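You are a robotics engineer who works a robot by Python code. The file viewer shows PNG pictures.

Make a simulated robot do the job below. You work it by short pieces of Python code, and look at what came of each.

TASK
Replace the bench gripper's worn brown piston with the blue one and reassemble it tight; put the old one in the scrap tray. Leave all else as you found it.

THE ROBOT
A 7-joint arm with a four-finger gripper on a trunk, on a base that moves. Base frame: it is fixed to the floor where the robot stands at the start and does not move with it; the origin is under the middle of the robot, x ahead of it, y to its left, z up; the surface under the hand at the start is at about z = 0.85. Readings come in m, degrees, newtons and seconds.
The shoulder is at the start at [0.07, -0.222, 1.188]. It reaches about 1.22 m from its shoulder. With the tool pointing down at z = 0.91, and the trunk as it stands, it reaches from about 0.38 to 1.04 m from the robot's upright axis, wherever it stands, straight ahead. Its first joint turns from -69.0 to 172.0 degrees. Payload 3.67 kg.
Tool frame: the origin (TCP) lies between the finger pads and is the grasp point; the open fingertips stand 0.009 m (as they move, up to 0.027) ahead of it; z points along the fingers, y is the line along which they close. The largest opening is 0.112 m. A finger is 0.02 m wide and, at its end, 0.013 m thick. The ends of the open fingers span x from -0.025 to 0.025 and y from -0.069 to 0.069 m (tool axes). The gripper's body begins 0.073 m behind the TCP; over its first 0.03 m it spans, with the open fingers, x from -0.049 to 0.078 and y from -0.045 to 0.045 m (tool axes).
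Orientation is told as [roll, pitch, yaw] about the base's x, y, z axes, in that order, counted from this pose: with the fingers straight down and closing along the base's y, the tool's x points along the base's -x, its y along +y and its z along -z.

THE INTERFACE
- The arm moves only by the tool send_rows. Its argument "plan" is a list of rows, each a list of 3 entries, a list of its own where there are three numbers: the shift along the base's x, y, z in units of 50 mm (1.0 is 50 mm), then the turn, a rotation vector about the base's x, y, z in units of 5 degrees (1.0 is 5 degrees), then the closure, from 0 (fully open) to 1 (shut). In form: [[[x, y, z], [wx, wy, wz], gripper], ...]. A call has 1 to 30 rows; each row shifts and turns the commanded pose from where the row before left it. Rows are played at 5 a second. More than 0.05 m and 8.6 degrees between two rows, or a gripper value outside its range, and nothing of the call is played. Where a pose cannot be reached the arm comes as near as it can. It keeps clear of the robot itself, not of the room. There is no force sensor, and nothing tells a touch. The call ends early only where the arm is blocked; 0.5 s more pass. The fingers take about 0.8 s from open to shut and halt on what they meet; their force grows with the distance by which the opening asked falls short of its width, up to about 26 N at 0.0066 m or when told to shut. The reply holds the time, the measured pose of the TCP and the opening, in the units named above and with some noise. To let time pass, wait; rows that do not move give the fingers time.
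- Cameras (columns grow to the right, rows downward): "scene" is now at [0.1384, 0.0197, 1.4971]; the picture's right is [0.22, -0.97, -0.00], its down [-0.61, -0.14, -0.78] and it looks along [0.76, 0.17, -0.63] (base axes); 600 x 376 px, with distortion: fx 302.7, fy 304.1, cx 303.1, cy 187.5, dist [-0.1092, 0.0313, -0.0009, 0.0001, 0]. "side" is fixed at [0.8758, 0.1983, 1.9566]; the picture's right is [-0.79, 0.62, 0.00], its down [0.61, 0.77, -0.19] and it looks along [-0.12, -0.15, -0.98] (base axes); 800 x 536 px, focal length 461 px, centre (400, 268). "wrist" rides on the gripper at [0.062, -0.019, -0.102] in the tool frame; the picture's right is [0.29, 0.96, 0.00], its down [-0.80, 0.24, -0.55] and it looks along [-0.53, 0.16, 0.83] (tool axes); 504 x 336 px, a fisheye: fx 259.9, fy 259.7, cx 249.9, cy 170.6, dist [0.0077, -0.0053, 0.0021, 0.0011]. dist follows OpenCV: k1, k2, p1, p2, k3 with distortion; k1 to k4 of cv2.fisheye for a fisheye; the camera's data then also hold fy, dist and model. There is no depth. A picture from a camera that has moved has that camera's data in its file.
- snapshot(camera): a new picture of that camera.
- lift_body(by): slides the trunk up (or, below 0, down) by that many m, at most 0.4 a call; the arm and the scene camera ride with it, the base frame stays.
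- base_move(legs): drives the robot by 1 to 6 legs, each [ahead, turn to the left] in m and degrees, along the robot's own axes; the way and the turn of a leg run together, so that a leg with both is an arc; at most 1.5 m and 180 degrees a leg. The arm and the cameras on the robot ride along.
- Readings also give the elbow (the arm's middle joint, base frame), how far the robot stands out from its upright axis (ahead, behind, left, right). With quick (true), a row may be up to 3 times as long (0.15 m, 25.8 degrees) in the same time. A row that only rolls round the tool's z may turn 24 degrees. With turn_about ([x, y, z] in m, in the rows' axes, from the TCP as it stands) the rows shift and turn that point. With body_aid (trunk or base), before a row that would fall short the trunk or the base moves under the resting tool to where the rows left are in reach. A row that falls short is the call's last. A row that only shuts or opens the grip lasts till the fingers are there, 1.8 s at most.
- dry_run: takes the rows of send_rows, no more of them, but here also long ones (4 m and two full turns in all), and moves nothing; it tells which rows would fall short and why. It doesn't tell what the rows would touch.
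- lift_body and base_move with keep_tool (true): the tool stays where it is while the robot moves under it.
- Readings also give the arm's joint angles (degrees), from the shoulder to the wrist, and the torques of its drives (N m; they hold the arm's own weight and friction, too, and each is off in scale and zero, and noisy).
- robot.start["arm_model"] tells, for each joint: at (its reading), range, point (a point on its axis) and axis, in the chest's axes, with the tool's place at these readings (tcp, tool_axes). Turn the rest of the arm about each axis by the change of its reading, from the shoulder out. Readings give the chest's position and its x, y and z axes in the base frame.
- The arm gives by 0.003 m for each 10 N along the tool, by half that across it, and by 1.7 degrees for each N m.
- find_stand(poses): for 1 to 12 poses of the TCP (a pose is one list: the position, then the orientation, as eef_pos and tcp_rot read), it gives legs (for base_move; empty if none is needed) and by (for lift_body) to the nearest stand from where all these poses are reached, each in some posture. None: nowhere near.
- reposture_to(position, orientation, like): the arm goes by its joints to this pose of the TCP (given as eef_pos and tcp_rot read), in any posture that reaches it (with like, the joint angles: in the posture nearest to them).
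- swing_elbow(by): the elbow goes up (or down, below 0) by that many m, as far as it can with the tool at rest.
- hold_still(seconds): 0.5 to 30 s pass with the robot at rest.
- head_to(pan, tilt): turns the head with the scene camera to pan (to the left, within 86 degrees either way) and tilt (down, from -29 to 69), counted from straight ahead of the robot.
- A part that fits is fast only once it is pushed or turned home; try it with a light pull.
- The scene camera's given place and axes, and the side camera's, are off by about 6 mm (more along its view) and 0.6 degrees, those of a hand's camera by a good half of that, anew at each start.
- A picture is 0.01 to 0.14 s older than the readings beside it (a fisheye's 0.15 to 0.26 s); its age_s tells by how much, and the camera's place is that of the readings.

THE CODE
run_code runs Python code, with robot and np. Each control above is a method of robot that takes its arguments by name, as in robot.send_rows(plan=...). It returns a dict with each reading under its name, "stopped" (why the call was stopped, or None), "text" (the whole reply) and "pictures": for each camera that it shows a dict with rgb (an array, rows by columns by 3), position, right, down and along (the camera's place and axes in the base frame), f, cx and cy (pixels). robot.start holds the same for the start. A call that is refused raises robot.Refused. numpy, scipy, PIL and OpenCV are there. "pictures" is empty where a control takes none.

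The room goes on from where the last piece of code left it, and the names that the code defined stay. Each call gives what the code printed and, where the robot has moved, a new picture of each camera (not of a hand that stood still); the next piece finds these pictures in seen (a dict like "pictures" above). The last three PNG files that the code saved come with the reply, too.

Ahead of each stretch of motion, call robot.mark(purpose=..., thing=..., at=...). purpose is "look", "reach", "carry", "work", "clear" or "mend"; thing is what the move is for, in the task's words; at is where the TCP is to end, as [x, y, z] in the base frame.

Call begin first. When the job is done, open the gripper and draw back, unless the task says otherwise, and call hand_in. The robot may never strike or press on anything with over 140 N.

Request:
begin()

```text
The code runs in /workdir/runs/start0.
t: 0.0
eef_pos: [0.7574, -0.45, 1.1181]
tcp_rot: [0.0, 0.0, 0.0]
opening: 0.112
joint angles: [125.8, -20.1, -57.4, 93.4, -123.9, 72.6, 121.9]
joint torques: [46.07, 4.17, -16.9, -4.64, -0.33, -0.52, -0.1]
elbow: [0.4832, -0.0714, 1.465]
trunk travel left (down, up): [-0.636, 0.204]
robot x, y, heading: [0.0009, -0.0009, -0.0]
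stands out: [0.819, 0.28, 0.3, 0.528]
chest position: [0.0008, -0.0011, 1.1879]
chest axes: [[1.0, 0.0, -0.0002], [0.0, 1.0, 0.0003], [0.0002, -0.0003, 1.0]]
head pan, tilt: [12.9, 38.8]
at 0 s; pictures: scene, wrist, side
```

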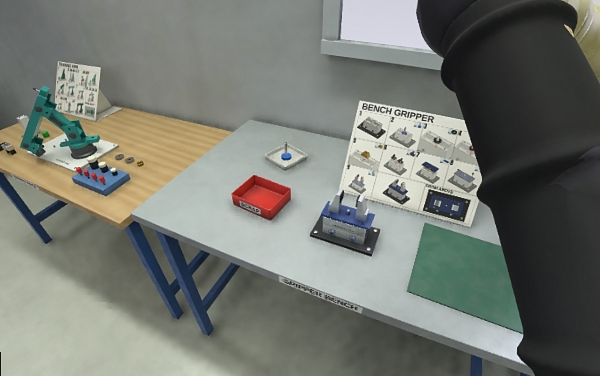

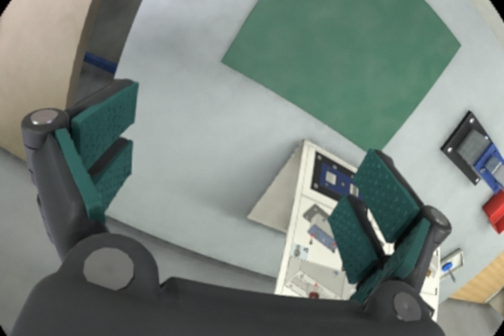

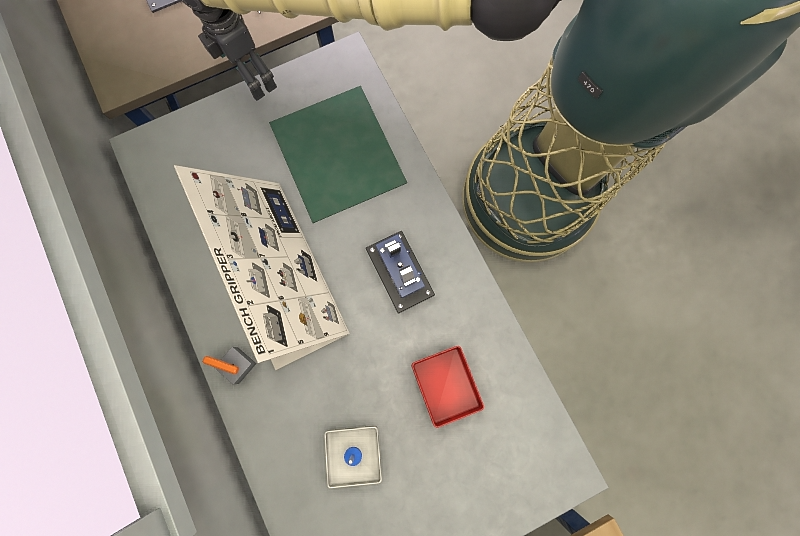

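```python
import numpy as np, cv2
from PIL import Image
print(robot.start.keys())
for k,v in robot.start.items():
    if k not in('pictures','text'): print(k,v)
P=robot.start['pictures']
for c,p in P.items():
    print(c,{k:v for k,v in p.items() if k!='rgb'})
def crop(rgb,box,s,name):
    im=Image.fromarray(rgb).crop(box); im=im.resize((im.width*s,im.height*s),Image.LANCZOS); im.save(name); return im
crop(P['scene']['rgb'],(335,90,495,240),7,'a.png')
crop(P['scene']['rgb'],(295,175,395,270),9,'b.png')
crop(P['side']['rgb'],(160,150,450,380),4,'c.png')
```

```text
dict_keys(['stopped', 'text', 't', 'eef_pos', 'tcp_rot', 'opening', 'joint angles', 'joint torques', 'elbow', 'trunk travel left (down, up)', 'robot x, y, heading', 'stands out', 'chest position', 'chest axes', 'head pan, tilt', 'pictures', 'arm_model'])
stopped None
t 0.0
eef_pos [0.7574, -0.45, 1.1181]
tcp_rot [0.0, 0.0, 0.0]
opening 0.112
joint angles [125.8, -20.1, -57.4, 93.4, -123.9, 72.6, 121.9]
joint torques [46.07, 4.17, -16.9, -4.64, -0.33, -0.52, -0.1]
elbow [0.4832, -0.0714, 1.465]
trunk travel left (down, up) [-0.636, 0.204]
robot x, y, heading [0.0009, -0.0009, -0.0]
stands out [0.819, 0.28, 0.3, 0.528]
chest position [0.0008, -0.0011, 1.1879]
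chest axes [[1.0, 0.0, -0.0002], [0.0, 1.0, 0.0003], [0.0002, -0.0003, 1.0]]
head pan, tilt [12.9, 38.8]
arm_model {'at': [125.82, -20.15, -57.4, 93.39, -123.93, 72.6, 121.94], 'range': [[-66.0, 170.0], [-23.0, 147.0], [-147.0, 147.0], [2.0, 144.0], [-164.0, 164.0], [-115.0, 115.0], [-172.0, 172.0]], 'point': [[0.0698, -0.1358, 0.0001], [0.0698, -0.2212, 0.0002], [0.1885, -0.1674, 0.0859], [0.4857, -0.0709, 0.2762], [0.5922, -0.1844, 0.2498], [0.7569, -0.4488, 0.1523], [0.7569, -0.4488, 0.0973]], 'axis': [[0.0, -1.0, 0.0003], [0.5855, -0.0002, -0.8107], [0.7611, 0.3446, 0.5495], [0.3427, 0.5056, -0.7917], [0.5048, -0.8099, -0.2987], [0.8487, 0.5289, 0.0002], [0.0003, -0.0002, -1.0]], 'slides': [False, False, False, False, False, False, False], 'tcp': [0.757, -0.4488, -0.0692], 'tool_axes': [[-1.0, 0.0001, -0.0003], [0.0001, 1.0, -0.0002], [0.0003, -0.0002, -1.0]]}
scene {'position': array([0.1384, 0.0197, 1.4971]), 'right': array([ 2.230e-01, -9.748e-01, -3.000e-04]), 'down': array([-0.6109, -0.1395, -0.7794]), 'along': array([ 0.7597,  0.174 , -0.6266]), 'f': 302.7, 'cx': 303.1, 'cy': 187.5, 'fy': 304.1, 'dist': array([-1.092e-01,  3.130e-02, -9.000e-04,  1.000e-04,  0.000e+00]), 'model': 'radial', 'age_s': 0.104}
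wrist {'position': array([ 0.6969, -0.4688,  1.2208]), 'right': array([-2.883e-01,  9.575e-01,  8.000e-04]), 'down': array([0.7982, 0.2399, 0.5526]), 'along': array([ 0.5289,  0.16  , -0.8335]), 'f': 259.9, 'cx': 249.9, 'cy': 170.6, 'fy': 259.7, 'dist': array([ 0.0077, -0.0053,  0.0021,  0.0011]), 'model': 'fisheye', 'age_s': 0.213}
side {'position': array([0.8758, 0.1983, 1.9566]), 'right': array([-0.785 ,  0.6194,  0.    ]), 'down': array([ 0.608 ,  0.7705, -0.1913]), 'along': array([-0.1185, -0.1502, -0.9815]), 'f': 461.3, 'cx': 400.0, 'cy': 268.0, 'age_s': 0.125}
at 0 s; pictures: a.png, b.png, c.png
```

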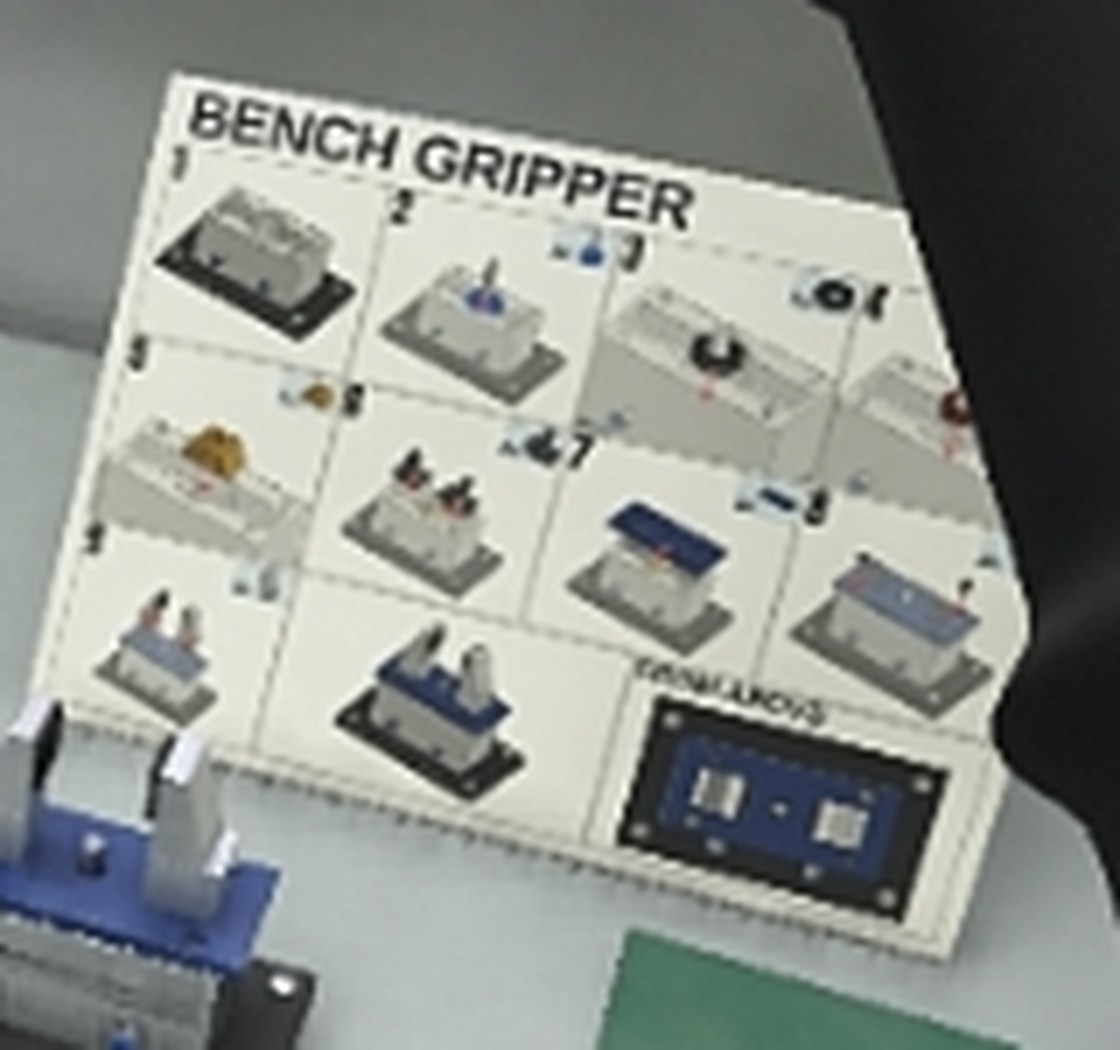

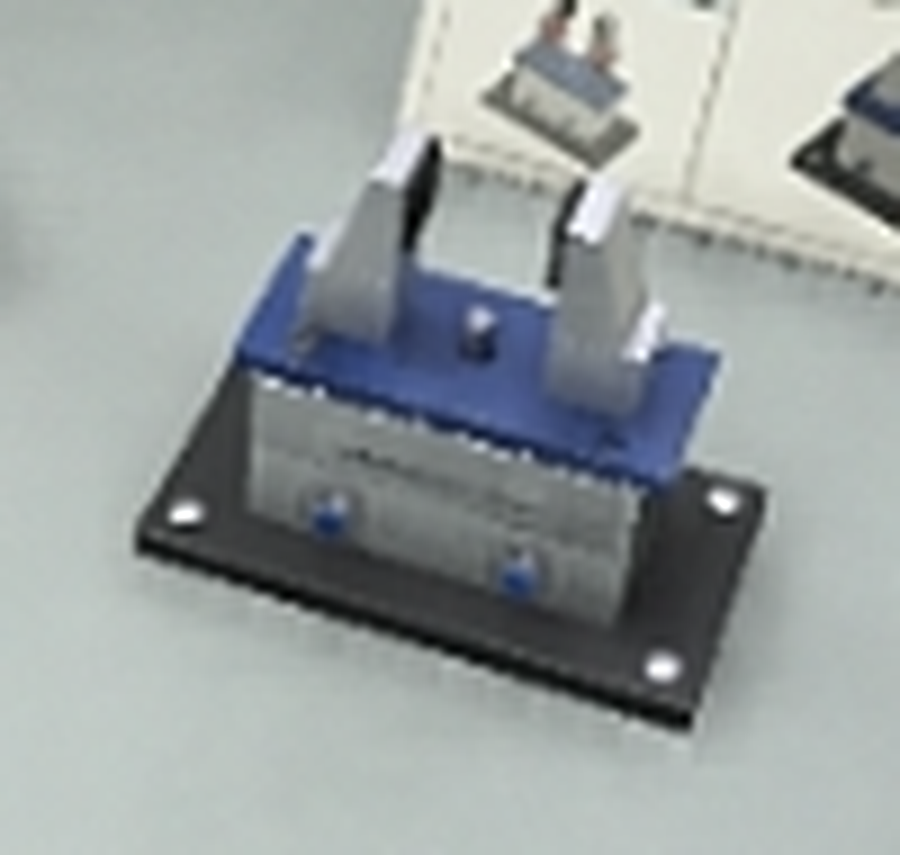

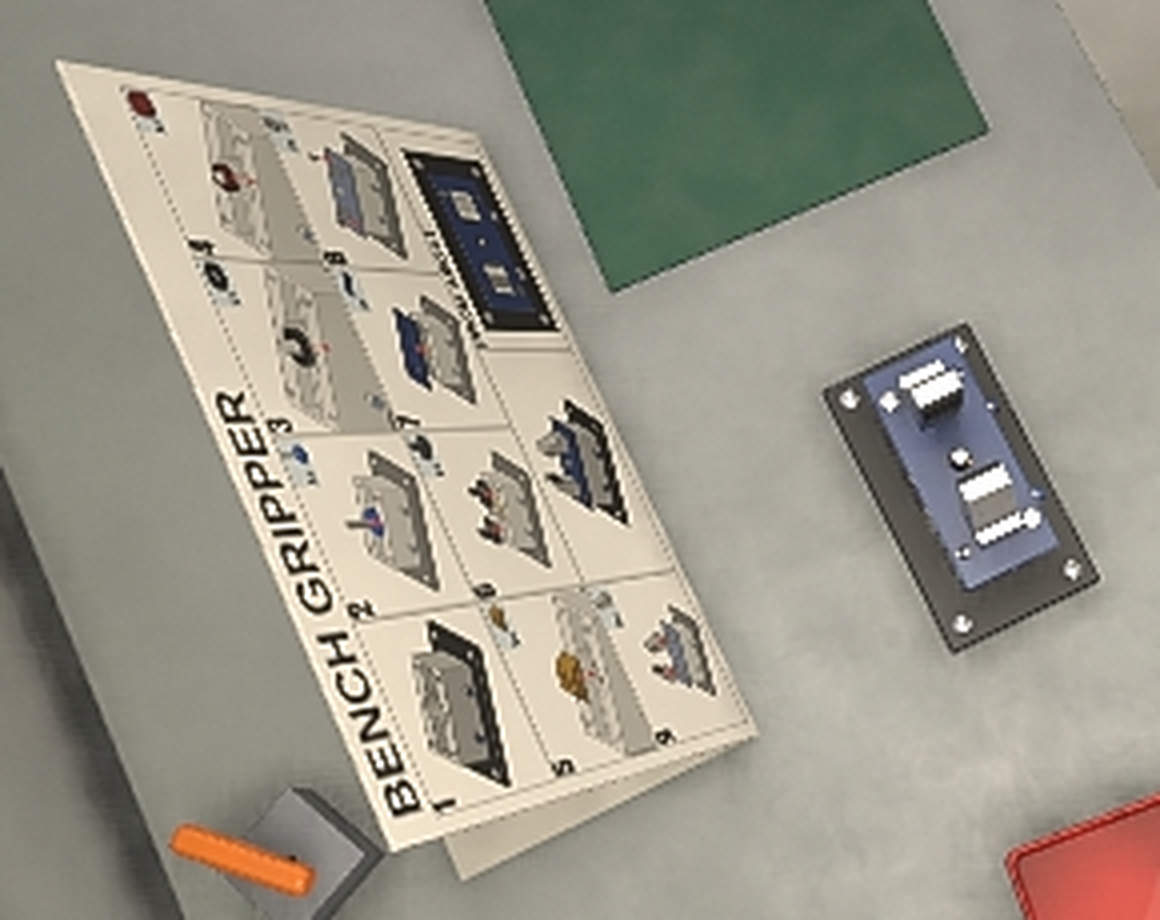

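```python
def snap(cam):
    r=robot.snapshot(camera=cam); return r['pictures'][cam]
def avg(cam,n=8):
    ps=[snap(cam) for i in range(n)]
    p=dict(ps[-1]); p['rgb']=np.clip(np.mean([q['rgb'].astype(float) for q in ps],0)+.5,0,255).astype(np.uint8)
    p['std']=np.std([q['rgb'].astype(float) for q in ps],0).mean()
    return p
sc=avg('scene',12); sd=avg('side',12); wr=avg('wrist',6)
print(sc['std'],sd['std'],wr['std'])
r=robot.snapshot(camera='side'); print(r['text'])
crop(sd['rgb'],(355,220,445,320),10,'a.png')
crop(sd['rgb'],(190,330,400,500),5,'b.png')
crop(sc['rgb'],(220,125,320,225),10,'c.png')
```

```text
0.7163011386146614 0.7461829210656687 2.6009448905169075
taken
at 0 s; pictures: a.png, b.png, c.png
```

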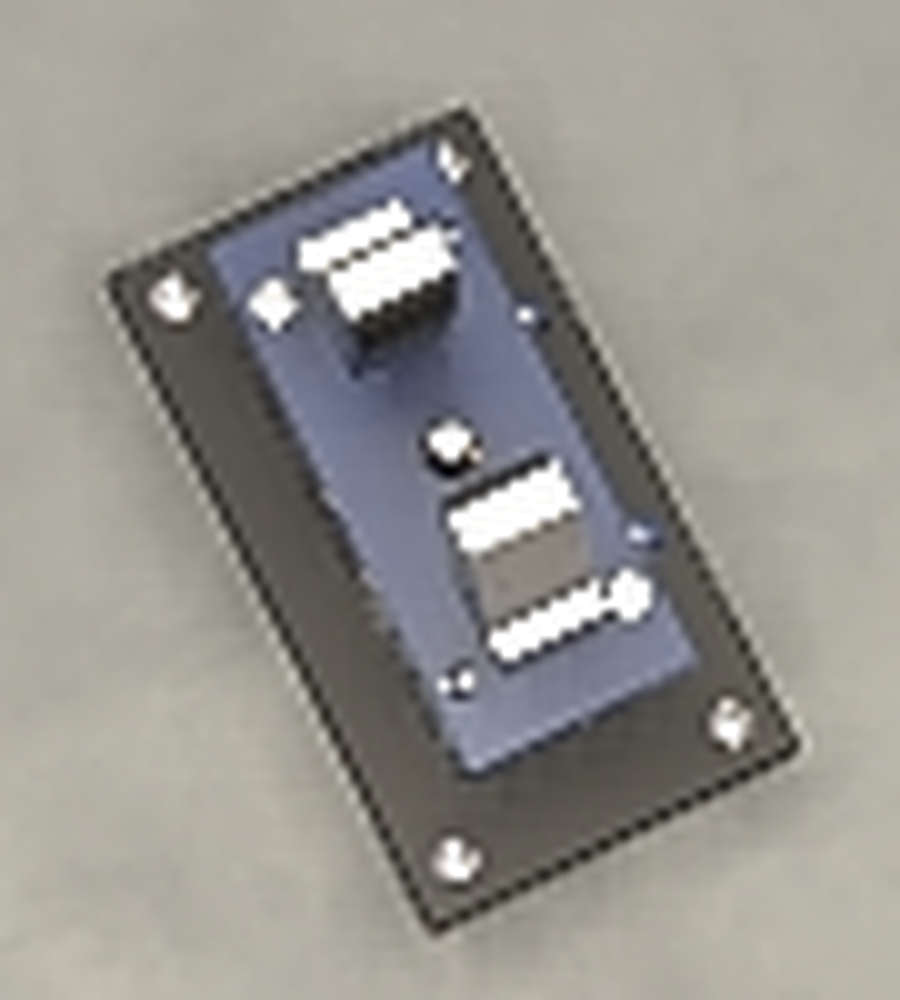

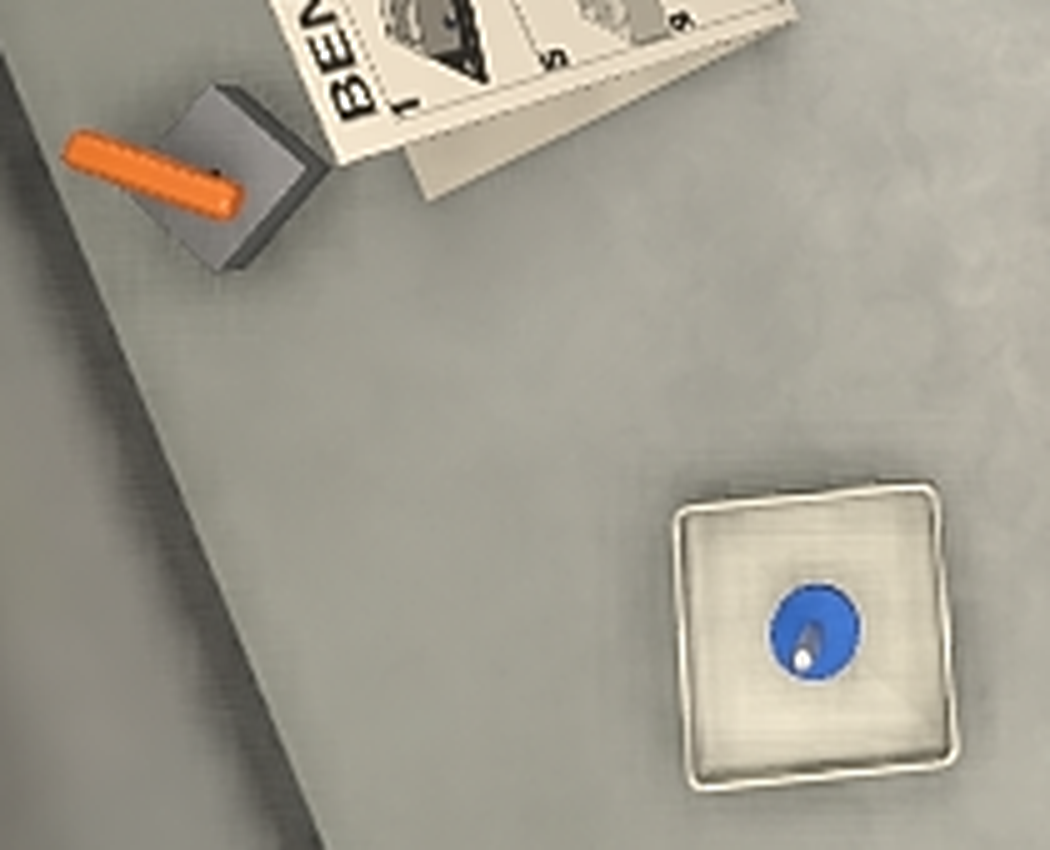

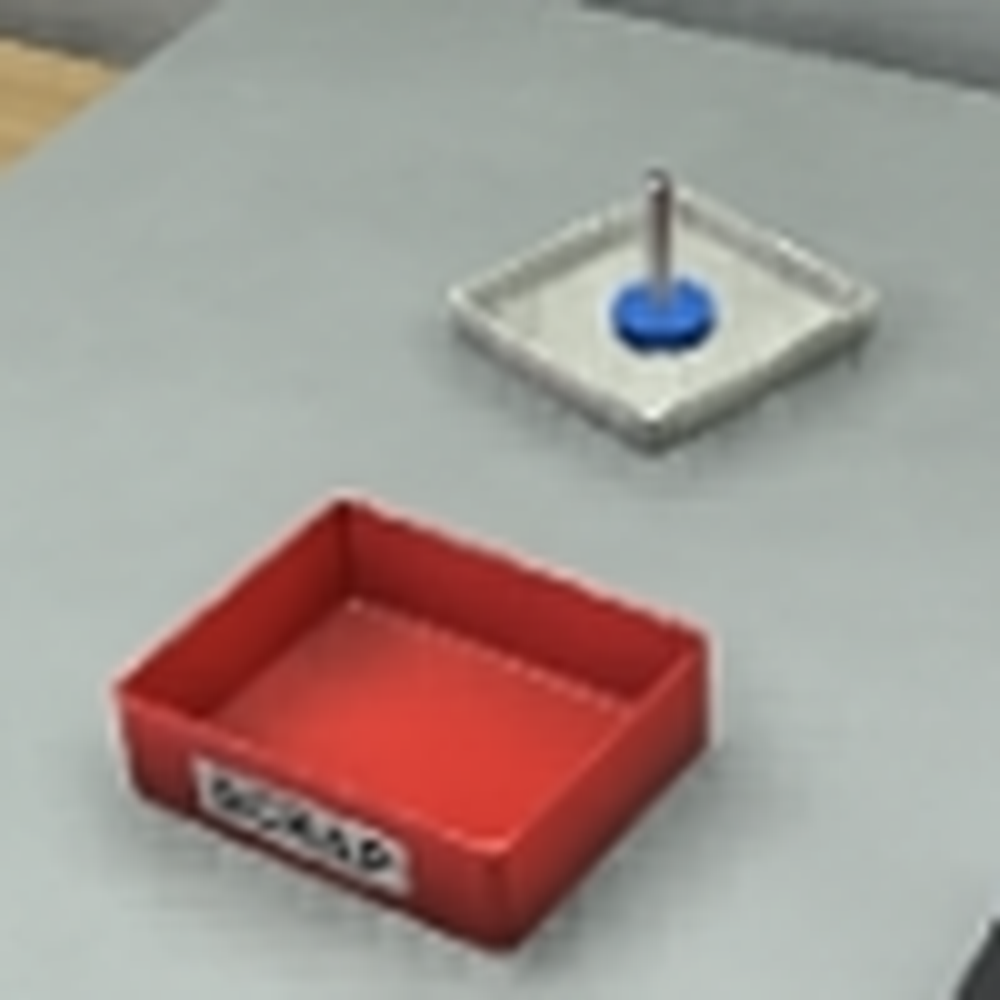

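```python
from scipy.spatial.transform import Rotation as Rot
from scipy.optimize import least_squares
def camR(p):
    M=np.stack([p['right'],p['down'],p['along']],1).astype(float)
    u,s,vt=np.linalg.svd(M); return u@vt
def proj(p,X):
    X=np.atleast_2d(np.array(X,float)); c=(X-p['position'])@camR(p)
    fx=p['f']; fy=p.get('fy',fx); m=p.get('model')
    if m=='fisheye':
        r=np.hypot(c[:,0],c[:,1]); th=np.arctan2(r,c[:,2]); k=p['dist']
        td=th*(1+k[0]*th**2+k[1]*th**4+k[2]*th**6+k[3]*th**8)
        x=c[:,0]/np.maximum(r,1e-12)*td; y=c[:,1]/np.maximum(r,1e-12)*td
    else:
        x=c[:,0]/c[:,2]; y=c[:,1]/c[:,2]
        if m=='radial':
            k1,k2,p1,p2,k3=p['dist']; r2=x*x+y*y; d=1+k1*r2+k2*r2**2+k3*r2**3
            x,y=x*d+2*p1*x*y+p2*(r2+2*x*x), y*d+p1*(r2+2*y*y)+2*p2*x*y
    return np.stack([fx*x+p['cx'],fy*y+p['cy']],1)
def ray(p,uv):
    fx=p['f']; fy=p.get('fy',fx); m=p.get('model')
    x=(uv[0]-p['cx'])/fx; y=(uv[1]-p['cy'])/fy
    if m=='fisheye':
        td=np.hypot(x,y); th=td; k=p['dist']
        for i in range(20): th=td/(1+k[0]*th**2+k[1]*th**4+k[2]*th**6+k[3]*th**8)
        d=np.array([x/max(td,1e-12)*np.sin(th),y/max(td,1e-12)*np.sin(th),np.cos(th)])
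    else:
        if m=='radial':
            k1,k2,p1,p2,k3=p['dist']; x0,y0=x,y
            for i in range(30):
                r2=x*x+y*y; dd=1+k1*r2+k2*r2**2+k3*r2**3
                x,y=(x0-2*p1*x*y-p2*(r2+2*x*x))/dd,(y0-p1*(r2+2*y*y)-2*p2*x*y)/dd
        d=np.array([x,y,1.])
    d=camR(p)@d; return d/np.linalg.norm(d)
def onz(p,uv,z):
    d=ray(p,uv); return p['position']+d*(z-p['position'][2])/d[2]
def tri(obs):
    A=np.zeros((3,3)); b=np.zeros(3)
    for p,uv in obs:
        d=ray(p,uv); M=np.eye(3)-np.outer(d,d); A+=M; b+=M@p['position']
    X=np.linalg.solve(A,b)
    return X,[np.round(proj(p,X)[0]-uv,2) for p,uv in obs]
np.set_printoptions(precision=4,suppress=True,linewidth=160)
def cp(box,s,x,y): return np.array([box[0]+x/s-.5,box[1]+y/s-.5])
S=lambda x,y:cp((355,220),10,x,y); C=lambda x,y:cp((295,175),9,x,y)
for n,a,b in [('bolt FL',S(730,722),C(184,513)),('bolt FR',S(452,160),C(661,666)),('bolt BR',S(173,298),C(722,498)),('rod',S(450,440),C(480,318)),('cover FL',S(698,660),C(238,352)),('cover FR',S(432,143),C(668,478)),('cover BR',S(208,245),C(720,355)),('cover BL',S(470,778),C(303,235)),('fingL top',S(512,508),C(400,158)),('fingR top',S(392,275),C(596,208))]:
    print(n,*tri([(sd,a),(sc,b)]))
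S2=lambda x,y:cp((190,330),5,x,y); C2=lambda x,y:cp((220,125),10,x,y)
print('rod top',*tri([(sd,S2(802,659)),(sc,C2(657,182))]))
print('disc',*tri([(sd,S2(815,632)),(sc,C2(664,305))]))
for z in(.85,.9,.95,1.0): print(z,onz(sd,S2(153,175),z),onz(sd,S2(218,175),z))
for uv in [(270,122),(361,86),(407,183),(313,222)]: print('mat',onz(sd,uv,.85))
for uv in [(175,165),(257,363),(349,334),(279,183),(276,369)]: print('board',onz(sd,uv,.85),onz(sd,uv,1.1))
print(*tri([(sd,(257.5,362.5)),(sc,(359.5,100))]))
for uv in [(111,139),(358,32),(607,488)]: print('table',onz(sd,uv,.85))
```

```text
bolt FL [0.7268 0.1181 0.8573] [array([0.5 , 0.41]), array([ 0.54, -0.01])]
bolt FR [ 0.6937 -0.0334  0.8604] [array([0.08, 0.08]), array([ 0.1 , -0.01])]
bolt BR [ 0.7685 -0.0484  0.8593] [array([0.11, 0.11]), array([ 0.13, -0.01])]
rod [0.7475 0.0347 0.9401] [array([0.23, 0.21]), array([ 0.26, -0.01])]
cover FL [0.733  0.106  0.9245] [array([-0.03, -0.02]), array([-0.03,  0.  ])]
cover FR [ 0.7059 -0.0253  0.9273] [array([0.07, 0.08]), array([ 0.09, -0.01])]
cover BR [ 0.7612 -0.038   0.9271] [array([0.14, 0.15]), array([ 0.17, -0.01])]
cover BL [0.7902 0.0953 0.9247] [array([0., 0.]), array([ 0., -0.])]
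fingL top [0.7528 0.0632 0.9926] [array([0.35, 0.32]), array([ 0.39, -0.02])]
fingR top [0.7417 0.0065 0.9935] [array([0.01, 0.01]), array([ 0.02, -0.  ])]
rod top [1.0926 0.3046 0.9141] [array([1.06, 0.85]), array([0.76, 0.01])]
disc [1.0926 0.3042 0.8594] [array([0.88, 0.71]), array([0.64, 0.01])]
0.85 [ 1.2169 -0.0515  0.85  ] [ 1.1929 -0.0326  0.85  ]
0.9 [ 1.2014 -0.0402  0.9   ] [ 1.1786 -0.0221  0.9   ]
0.95 [ 1.186  -0.0289  0.95  ] [ 1.1642 -0.0117  0.95  ]
1.0 [ 1.1706 -0.0176  1.    ] [ 1.1499 -0.0013  1.    ]
mat [ 0.768  -0.4849  0.85  ]
mat [ 0.5191 -0.4204  0.85  ]
mat [ 0.5923 -0.1324  0.85  ]
mat [ 0.8401 -0.1971  0.85  ]
board [ 1.0274 -0.5377  0.85  ] [ 0.9932 -0.3714  1.1   ]
board [ 1.1469 -0.0006  0.85  ] [1.0856 0.0443 1.1   ]
board [0.9364 0.0794 0.85  ] [0.9227 0.1062 1.1   ]
board [ 0.847  -0.3334  0.85  ] [ 0.8535 -0.2133  1.1   ]
board [1.1198 0.0383 0.85  ] [1.0647 0.0744 1.1   ]
[1.081  0.0479 1.1128] [array([0.57, 0.57]), array([ 0.45, -0.06])]
table [ 1.1182 -0.7005  0.85  ]
table [ 0.4274 -0.5541  0.85  ]
table [0.6893 0.7092 0.85  ]
at 0 s; pictures: none, as the robot has not moved
```

```python
crop(wr['rgb'],(0,0,504,336),3,'a.png')
def rect(p,quad,W,H,name):
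    M=cv2.getPerspectiveTransform(np.float32([[0,0],[W,0],[W,H],[0,H]]),np.float32(quad))
    im=cv2.warpPerspective(p['rgb'],M,(W,H),flags=cv2.INTER_CUBIC|cv2.WARP_INVERSE_MAP); Image.fromarray(im).save(name)
rect(sd,[(257,363),(174,165),(279,183),(349,334)],1400,1000,'b.png')
crop(sd['rgb'],(170,0,330,120),7,'c.png')
```

```text
at 0 s; pictures: a.png, b.png, c.png
```

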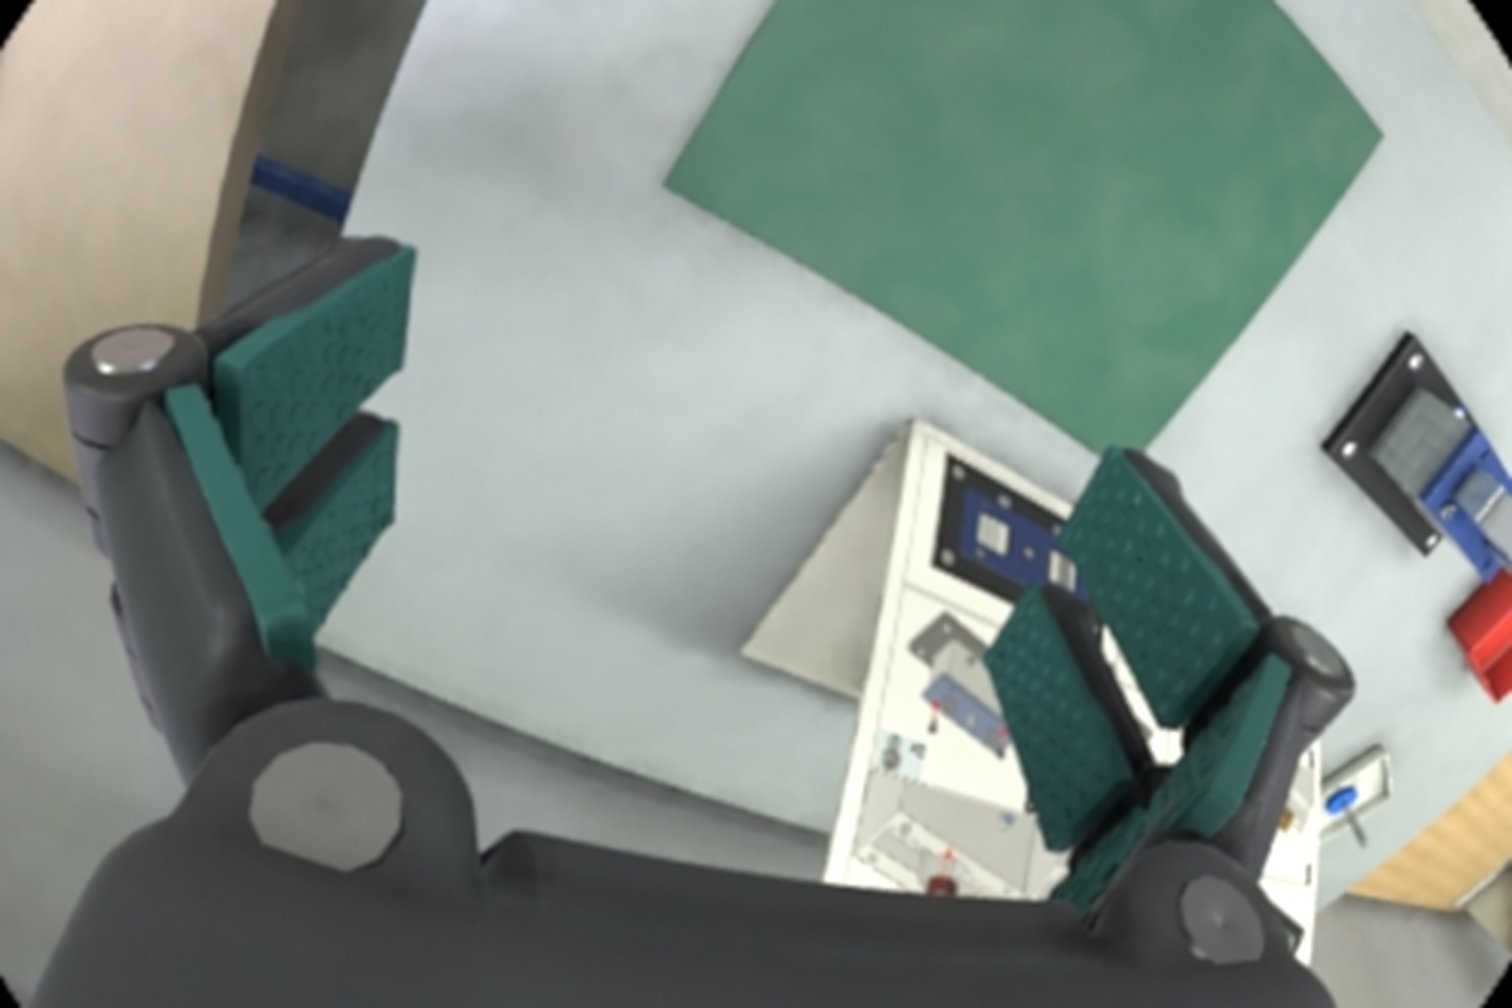

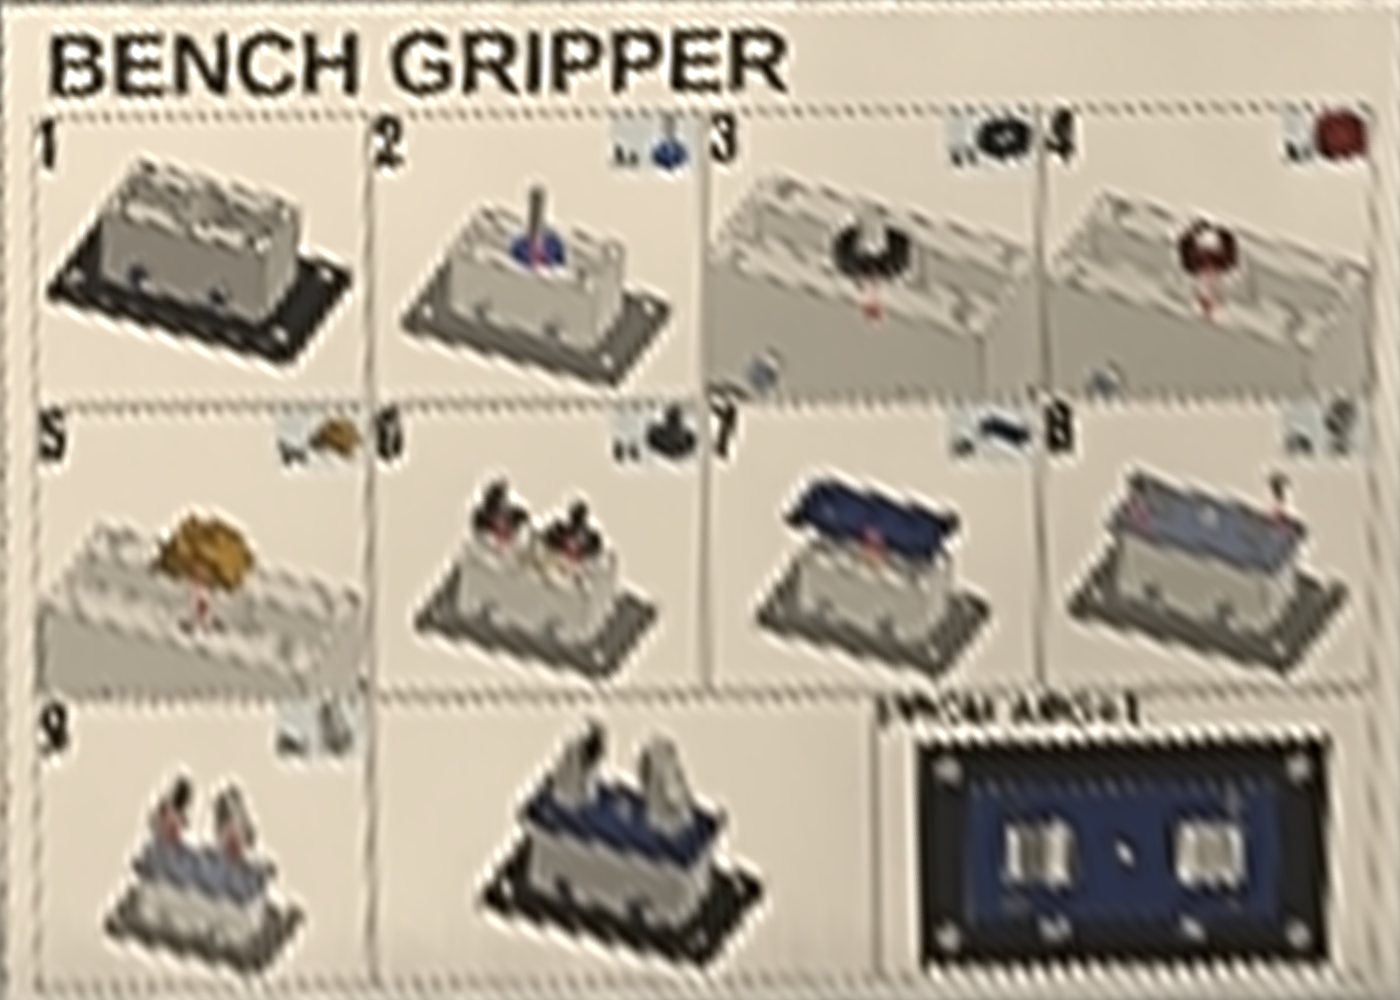

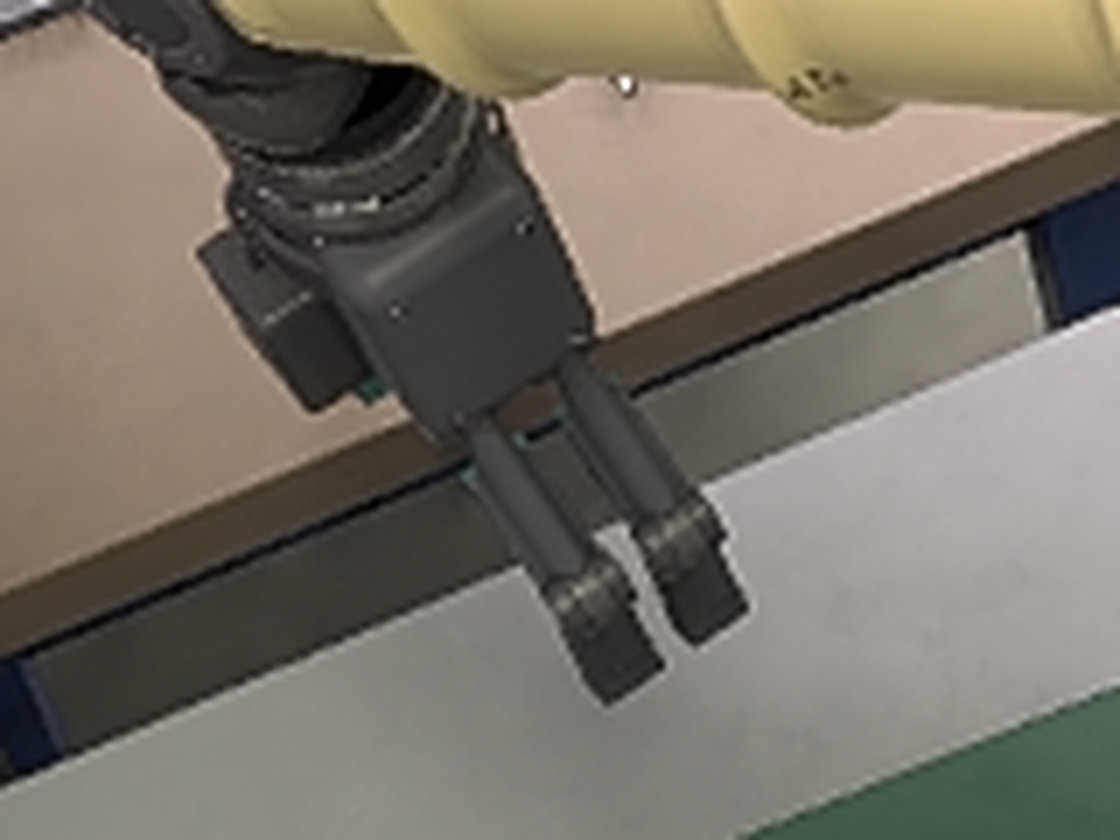

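```python
r=robot.snapshot(camera='wrist'); print(r.keys())
for i in range(3):
    p=snap('wrist'); print(p['position'],p['along'],p['right'])
R0=np.diag([-1.,1,-1])
def Rrpy(r,p,y): return Rot.from_euler('xyz',[r,p,y],degrees=True).as_matrix()@R0
def rpy(R): return Rot.from_matrix(R@R0.T).as_euler('xyz',degrees=True)
def Rz(a): return Rot.from_euler('z',a,degrees=True).as_matrix()
for y in (-12,78,-102,168):
    print(y,robot.find_stand(poses=[[0.747,0.035,0.95,0,0,y],[0.68,-0.3,0.87,0,0,y],[1.17,-0.02,1.0,0,0,y],[1.17,-0.02,1.2,0,0,y],[1.09,0.304,0.9,0,0,y]])['text'])
print(robot.dry_run(plan=[[[0,4,0],[0,-5,0],0],[[0,5,0],[0,5,0],0],[[0,0,-2],[0,0,15.6],0]])['text'])
print(robot.dry_run(plan=[[[0,9,1.6],[0,0,0],0],[[8.3,0,0],[0,0,0],0],[[0,0,-4],[0,0,0],0]])['text'])
```

```text
dict_keys(['stopped', 'text', 'taken', 'pictures'])
[ 0.6969 -0.4688  1.2208] [ 0.5289  0.16   -0.8335] [-0.2883  0.9575  0.0008]
[ 0.6969 -0.4688  1.2208] [ 0.5289  0.16   -0.8335] [-0.2883  0.9575  0.0008]
[ 0.6969 -0.4688  1.2208] [ 0.5289  0.16   -0.8335] [-0.2883  0.9575  0.0008]
-12 legs: [[0.0, 36.9], [0.375, 0.0], [0.0, -36.9]]
by: 0.1
78 legs: [[0.0, 36.9], [0.375, 0.0], [0.0, -36.9]]
by: 0.1
-102 legs: [[0.0, 36.9], [0.375, 0.0], [0.0, -36.9]]
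by: 0.1
168 legs: [[0.0, 36.9], [0.375, 0.0], [0.0, -36.9]]
by: 0.1
would fall short: row 2, 3 (row 2: the arm would meet the robot's body; short by 0.175 m and 17.0 degrees; another posture of the arm reaches the last pose; with body_aid the robot looks for a place from which the rows are in reach)
would fall short: row 1, 2, 3 (row 1: the arm would meet the robot's body; short by 0.143 m and 0.0 degrees; no clear posture reaches the last pose from here; it does with the base 0.2 m ahead and 0.0 to the left; with body_aid the robot looks for a place from which the rows are in reach)
at 0 s; pictures: scene, wrist, side
```

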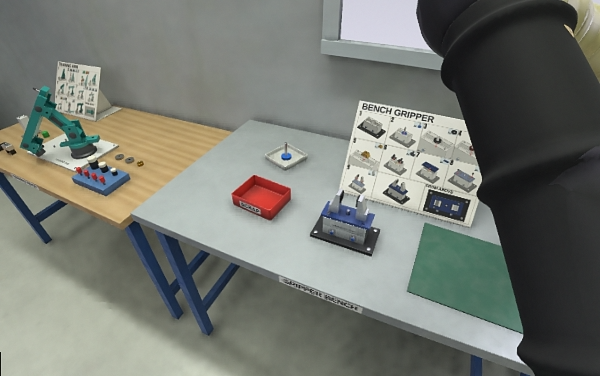

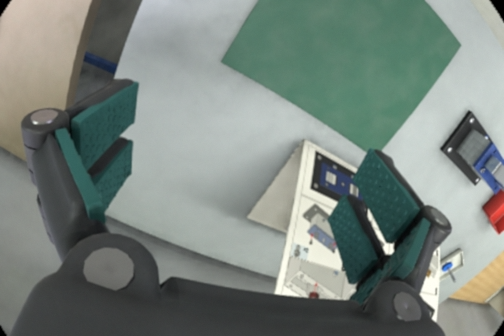

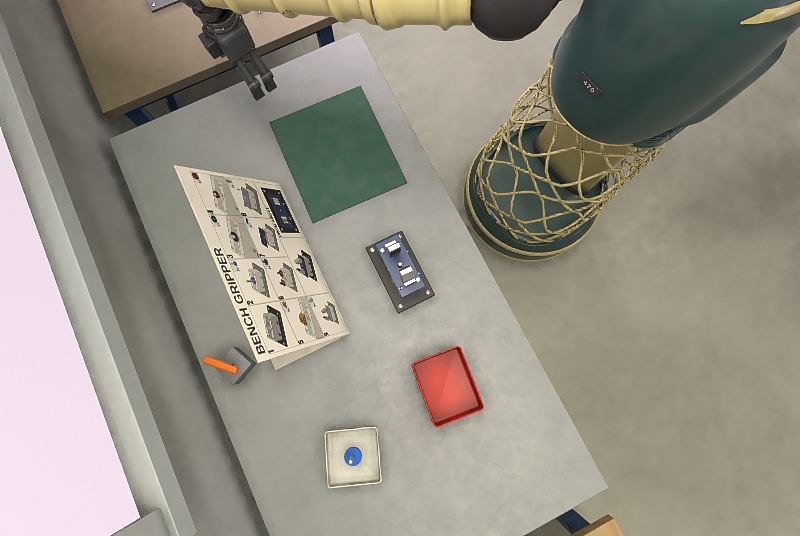

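```python
AM=robot.start['arm_model']
q0=np.array(AM['at']); QR=np.array(AM['range']); PT=np.array(AM['point']); AX=np.array(AM['axis']); AX/=np.linalg.norm(AX,axis=1)[:,None]
TA=np.array(AM['tool_axes']).T
def fk(q,chest=np.array([0,0,1.188]),CR=np.eye(3)):
    R=np.eye(3); t=np.zeros(3); pts=[]
    for i in range(7):
        pts.append(R@PT[i]+t)
        Ri=Rot.from_rotvec(AX[i]*np.radians(q[i]-q0[i])).as_matrix()
        t=t+R@(PT[i]-Ri@PT[i]); R=R@Ri
    return chest+CR@(R@np.array(AM['tcp'])+t), CR@R@TA, chest+np.array(pts)@CR.T
def ik(p,R,qi,chest,CR,qn=None,w=1e-4):
    qn=qi if qn is None else qn
    def f(q):
        pp,RR,_=fk(q,chest,CR)
        return np.r_[(pp-p),0.3*Rot.from_matrix(RR@R.T).as_rotvec(),w*np.radians(q-qn)]
    s=least_squares(f,np.clip(qi,QR[:,0]+.1,QR[:,1]-.1),bounds=(QR[:,0],QR[:,1]))
    return s.x,np.linalg.norm(s.fun[:6])
tg=[('grip',[.747,.035,.96],78),('matN',[.62,-.18,.87],78),('matF',[.74,-.42,.87],78),('toolup',[1.17,-.02,1.2],123),('tool',[1.17,-.02,1.0],123),('piston',[1.09,.304,.9],78),('scrap',[.8,.3,.92],78)]
for (bx,by,h,dz) in [(.07,.05,45,0),(.07,.05,45,.1),(.11,.04,35,0.0),(.05,.03,60,0)]:
    ch=np.array([bx,by,1.188+dz]); CR=Rz(h); print(bx,by,h,dz,'shoulder',ch+CR@PT[1])
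    for qs in (q0,np.array([60,60,-20,90,-60,60,60.])):
      q=qs.copy()
      for n,p,y in tg:
        q,e=ik(np.array(p),Rrpy(0,0,y),q,ch,CR); print('  ',n,np.round(q),round(e,4),fk(q,ch,CR)[2][3])
      print()
```

```text
0.07 0.05 45 0 shoulder [ 0.2758 -0.0571  1.1882]
   grip [ 139.   -5.  -43.  131. -120.   35.   58.] 0.0 [0.516  0.2108 1.5654]
   matN [143.  24. -58. 144. -81.  20. -12.] 0.0018 [ 0.6551 -0.0206  1.5438]
   matF [ 130.   37.  -76.  115. -109.   43.    7.] 0.0 [ 0.7354 -0.0808  1.4329]
   toolup [ 118.   16.  -74.   54. -126.   88.   36.] 0.0 [0.7105 0.1228 1.4128]
   tool [ 108.   16.  -67.   62. -120.   75.   32.] 0.0 [0.7329 0.1509 1.328 ]
   piston [  99.   -6.  -64.   62. -111.   72.   96.] 0.0 [0.6279 0.3215 1.2551]
   scrap [ 126.  -23.  -36.  110. -117.   48.   87.] 0.0 [0.4368 0.3634 1.4509]

   grip [ 120.  -20.  -61.  131. -101.   59.   46.] 0.0 [0.4847 0.3605 1.42  ]
   matN [140.  23. -58. 144. -82.  23. -11.] 0.0018 [0.6609 0.0028 1.5344]
   matF [ 128.   37.  -76.  115. -108.   44.    6.] 0.0 [ 0.7389 -0.0746  1.4267]
   toolup [ 118.   16.  -75.   54. -125.   89.   36.] 0.0 [0.7111 0.1246 1.4101]
   tool [ 108.   16.  -67.   62. -119.   75.   32.] 0.0 [0.7329 0.153  1.3247]
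   piston [  99.   -6.  -64.   62. -110.   73.   95.] 0.0 [0.6272 0.3227 1.2523]
   scrap [ 126.  -23.  -36.  110. -117.   48.   87.] 0.0 [0.4368 0.3634 1.4509]

0.07 0.05 45 0.1 shoulder [ 0.2758 -0.0571  1.2882]
   grip [112. -16. -54. 130. -89.  55.  40.] 0.0 [0.5319 0.3632 1.4602]
   matN [ 93.   5. -57. 140. -65.  67.  -2.] 0.0 [0.6962 0.2511 1.2914]
   matF [ 85.  31. -67. 112. -78.  73.   2.] 0.0 [0.7862 0.0362 1.2379]
   toolup [ 101.   14.  -91.   59. -100.   94.   29.] 0.0 [0.7324 0.1764 1.3819]
   tool [ 89.  13. -83.  61. -93.  83.  27.] 0.0 [0.7377 0.1844 1.2758]
   piston [ 84.  -7. -80.  59. -90.  77.  95.] 0.0 [0.6209 0.3288 1.2262]
   scrap [ 116.  -23.  -37.  108. -106.   45.   81.] 0.0 [0.4652 0.3913 1.475 ]

   grip [116. -13. -51. 130. -91.  49.  40.] 0.0 [0.5444 0.3391 1.4948]
   matN [ 96.   8. -56. 140. -66.  63.  -4.] 0.0 [0.7074 0.2334 1.322 ]
   matF [ 89.  32. -67. 112. -80.  70.   1.] 0.0 [0.7898 0.0264 1.2644]
   toolup [ 102.   14.  -89.   59. -102.   93.   29.] 0.0 [0.7309 0.1748 1.3924]
   tool [ 91.  14. -80.  61. -95.  82.  27.] 0.0 [0.7385 0.183  1.2868]
   piston [ 85.  -7. -78.  59. -92.  76.  95.] 0.0 [0.6227 0.3283 1.2344]
   scrap [ 116.  -23.  -37.  108. -106.   45.   81.] 0.0 [0.4652 0.3913 1.475 ]

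0.11 0.04 35 0.0 shoulder [ 0.2941 -0.1012  1.1882]
   grip [ 136.  -23.  -38.  132. -110.   44.   57.] 0.0 [0.4833 0.2542 1.5192]
   matN [147.  24. -42. 144. -85.   7.  -5.] 0.0255 [ 0.6543 -0.1313  1.5637]
   matF [ 134.   29.  -65.  121. -112.   34.    9.] 0.0 [ 0.722  -0.1409  1.4832]
   toolup [ 121.    4.  -63.   58. -132.   85.   39.] 0.0 [0.704  0.099  1.4403]
   tool [ 112.    4.  -57.   66. -126.   71.   35.] 0.0 [0.732  0.1235 1.3599]
   piston [ 102.  -17.  -55.   62. -116.   69.  100.] 0.0 [0.6341 0.2843 1.2747]
   scrap [ 135.  -23.  -15.  108. -133.   38.  103.] 0.0 [0.4834 0.2689 1.5027]

   grip [ 136.  -23.  -38.  132. -110.   44.   57.] 0.0 [0.4833 0.2542 1.5192]
   matN [147.  24. -42. 144. -85.   7.  -5.] 0.0255 [ 0.6543 -0.1314  1.5637]
   matF [ 134.   29.  -65.  121. -112.   34.    9.] 0.0 [ 0.722  -0.1409  1.4832]
   toolup [ 121.    4.  -63.   58. -132.   85.   39.] 0.0 [0.704  0.099  1.4403]
   tool [ 112.    4.  -57.   66. -126.   71.   35.] 0.0 [0.732  0.1235 1.3599]
   piston [ 102.  -17.  -55.   62. -116.   69.  100.] 0.0 [0.6342 0.2843 1.2748]
   scrap [ 135.  -23.  -15.  108. -133.   38.  103.] 0.0 [0.4834 0.2689 1.5027]

0.05 0.03 60 0 shoulder [ 0.2765 -0.0202  1.1882]
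   grip [ 148.   13.  -54.  132. -133.   26.   66.] 0.0 [0.5432 0.1528 1.6013]
   matN [137.  32. -75. 143. -84.  34. -11.] 0.0 [0.6886 0.0782 1.4919]
   matF [ 133.   51.  -91.  112. -105.   50.    4.] 0.0 [ 0.7555 -0.0446  1.3923]
   toolup [ 120.   31.  -87.   54. -121.   90.   32.] 0.0 [0.721  0.1519 1.3991]
   tool [ 108.   32.  -76.   62. -115.   77.   28.] 0.0 [0.7416 0.1796 1.3126]
   piston [  98.    9.  -70.   66. -106.   74.   91.] 0.0 [0.6283 0.3602 1.2454]
   scrap [107. -20. -66. 113. -99.  67.  75.] 0.0 [0.3878 0.4714 1.3215]

   grip [109.  -6. -76. 132. -97.  69.  39.] 0.0 [0.5087 0.4173 1.3509]
   matN [ 99.  22. -74. 143. -79.  72.  -4.] 0.0 [0.7077 0.2665 1.2482]
   matF [ 94.  49. -80. 112. -87.  77.   1.] 0.0 [0.7935 0.0449 1.204 ]
   toolup [ 109.   32. -101.   54. -102.  100.   28.] 0.0 [0.739  0.1738 1.3301]
   tool [ 95.  30. -89.  62. -96.  89.  25.] 0.0 [0.7448 0.2054 1.228 ]
   piston [ 89.   7. -83.  66. -92.  84.  89.] 0.0 [0.6168 0.3745 1.1741]
   scrap [ 99. -23. -74. 113. -93.  76.  74.] 0.0 [0.3723 0.4875 1.2581]
at 0 s; pictures: none, as the robot has not moved
```

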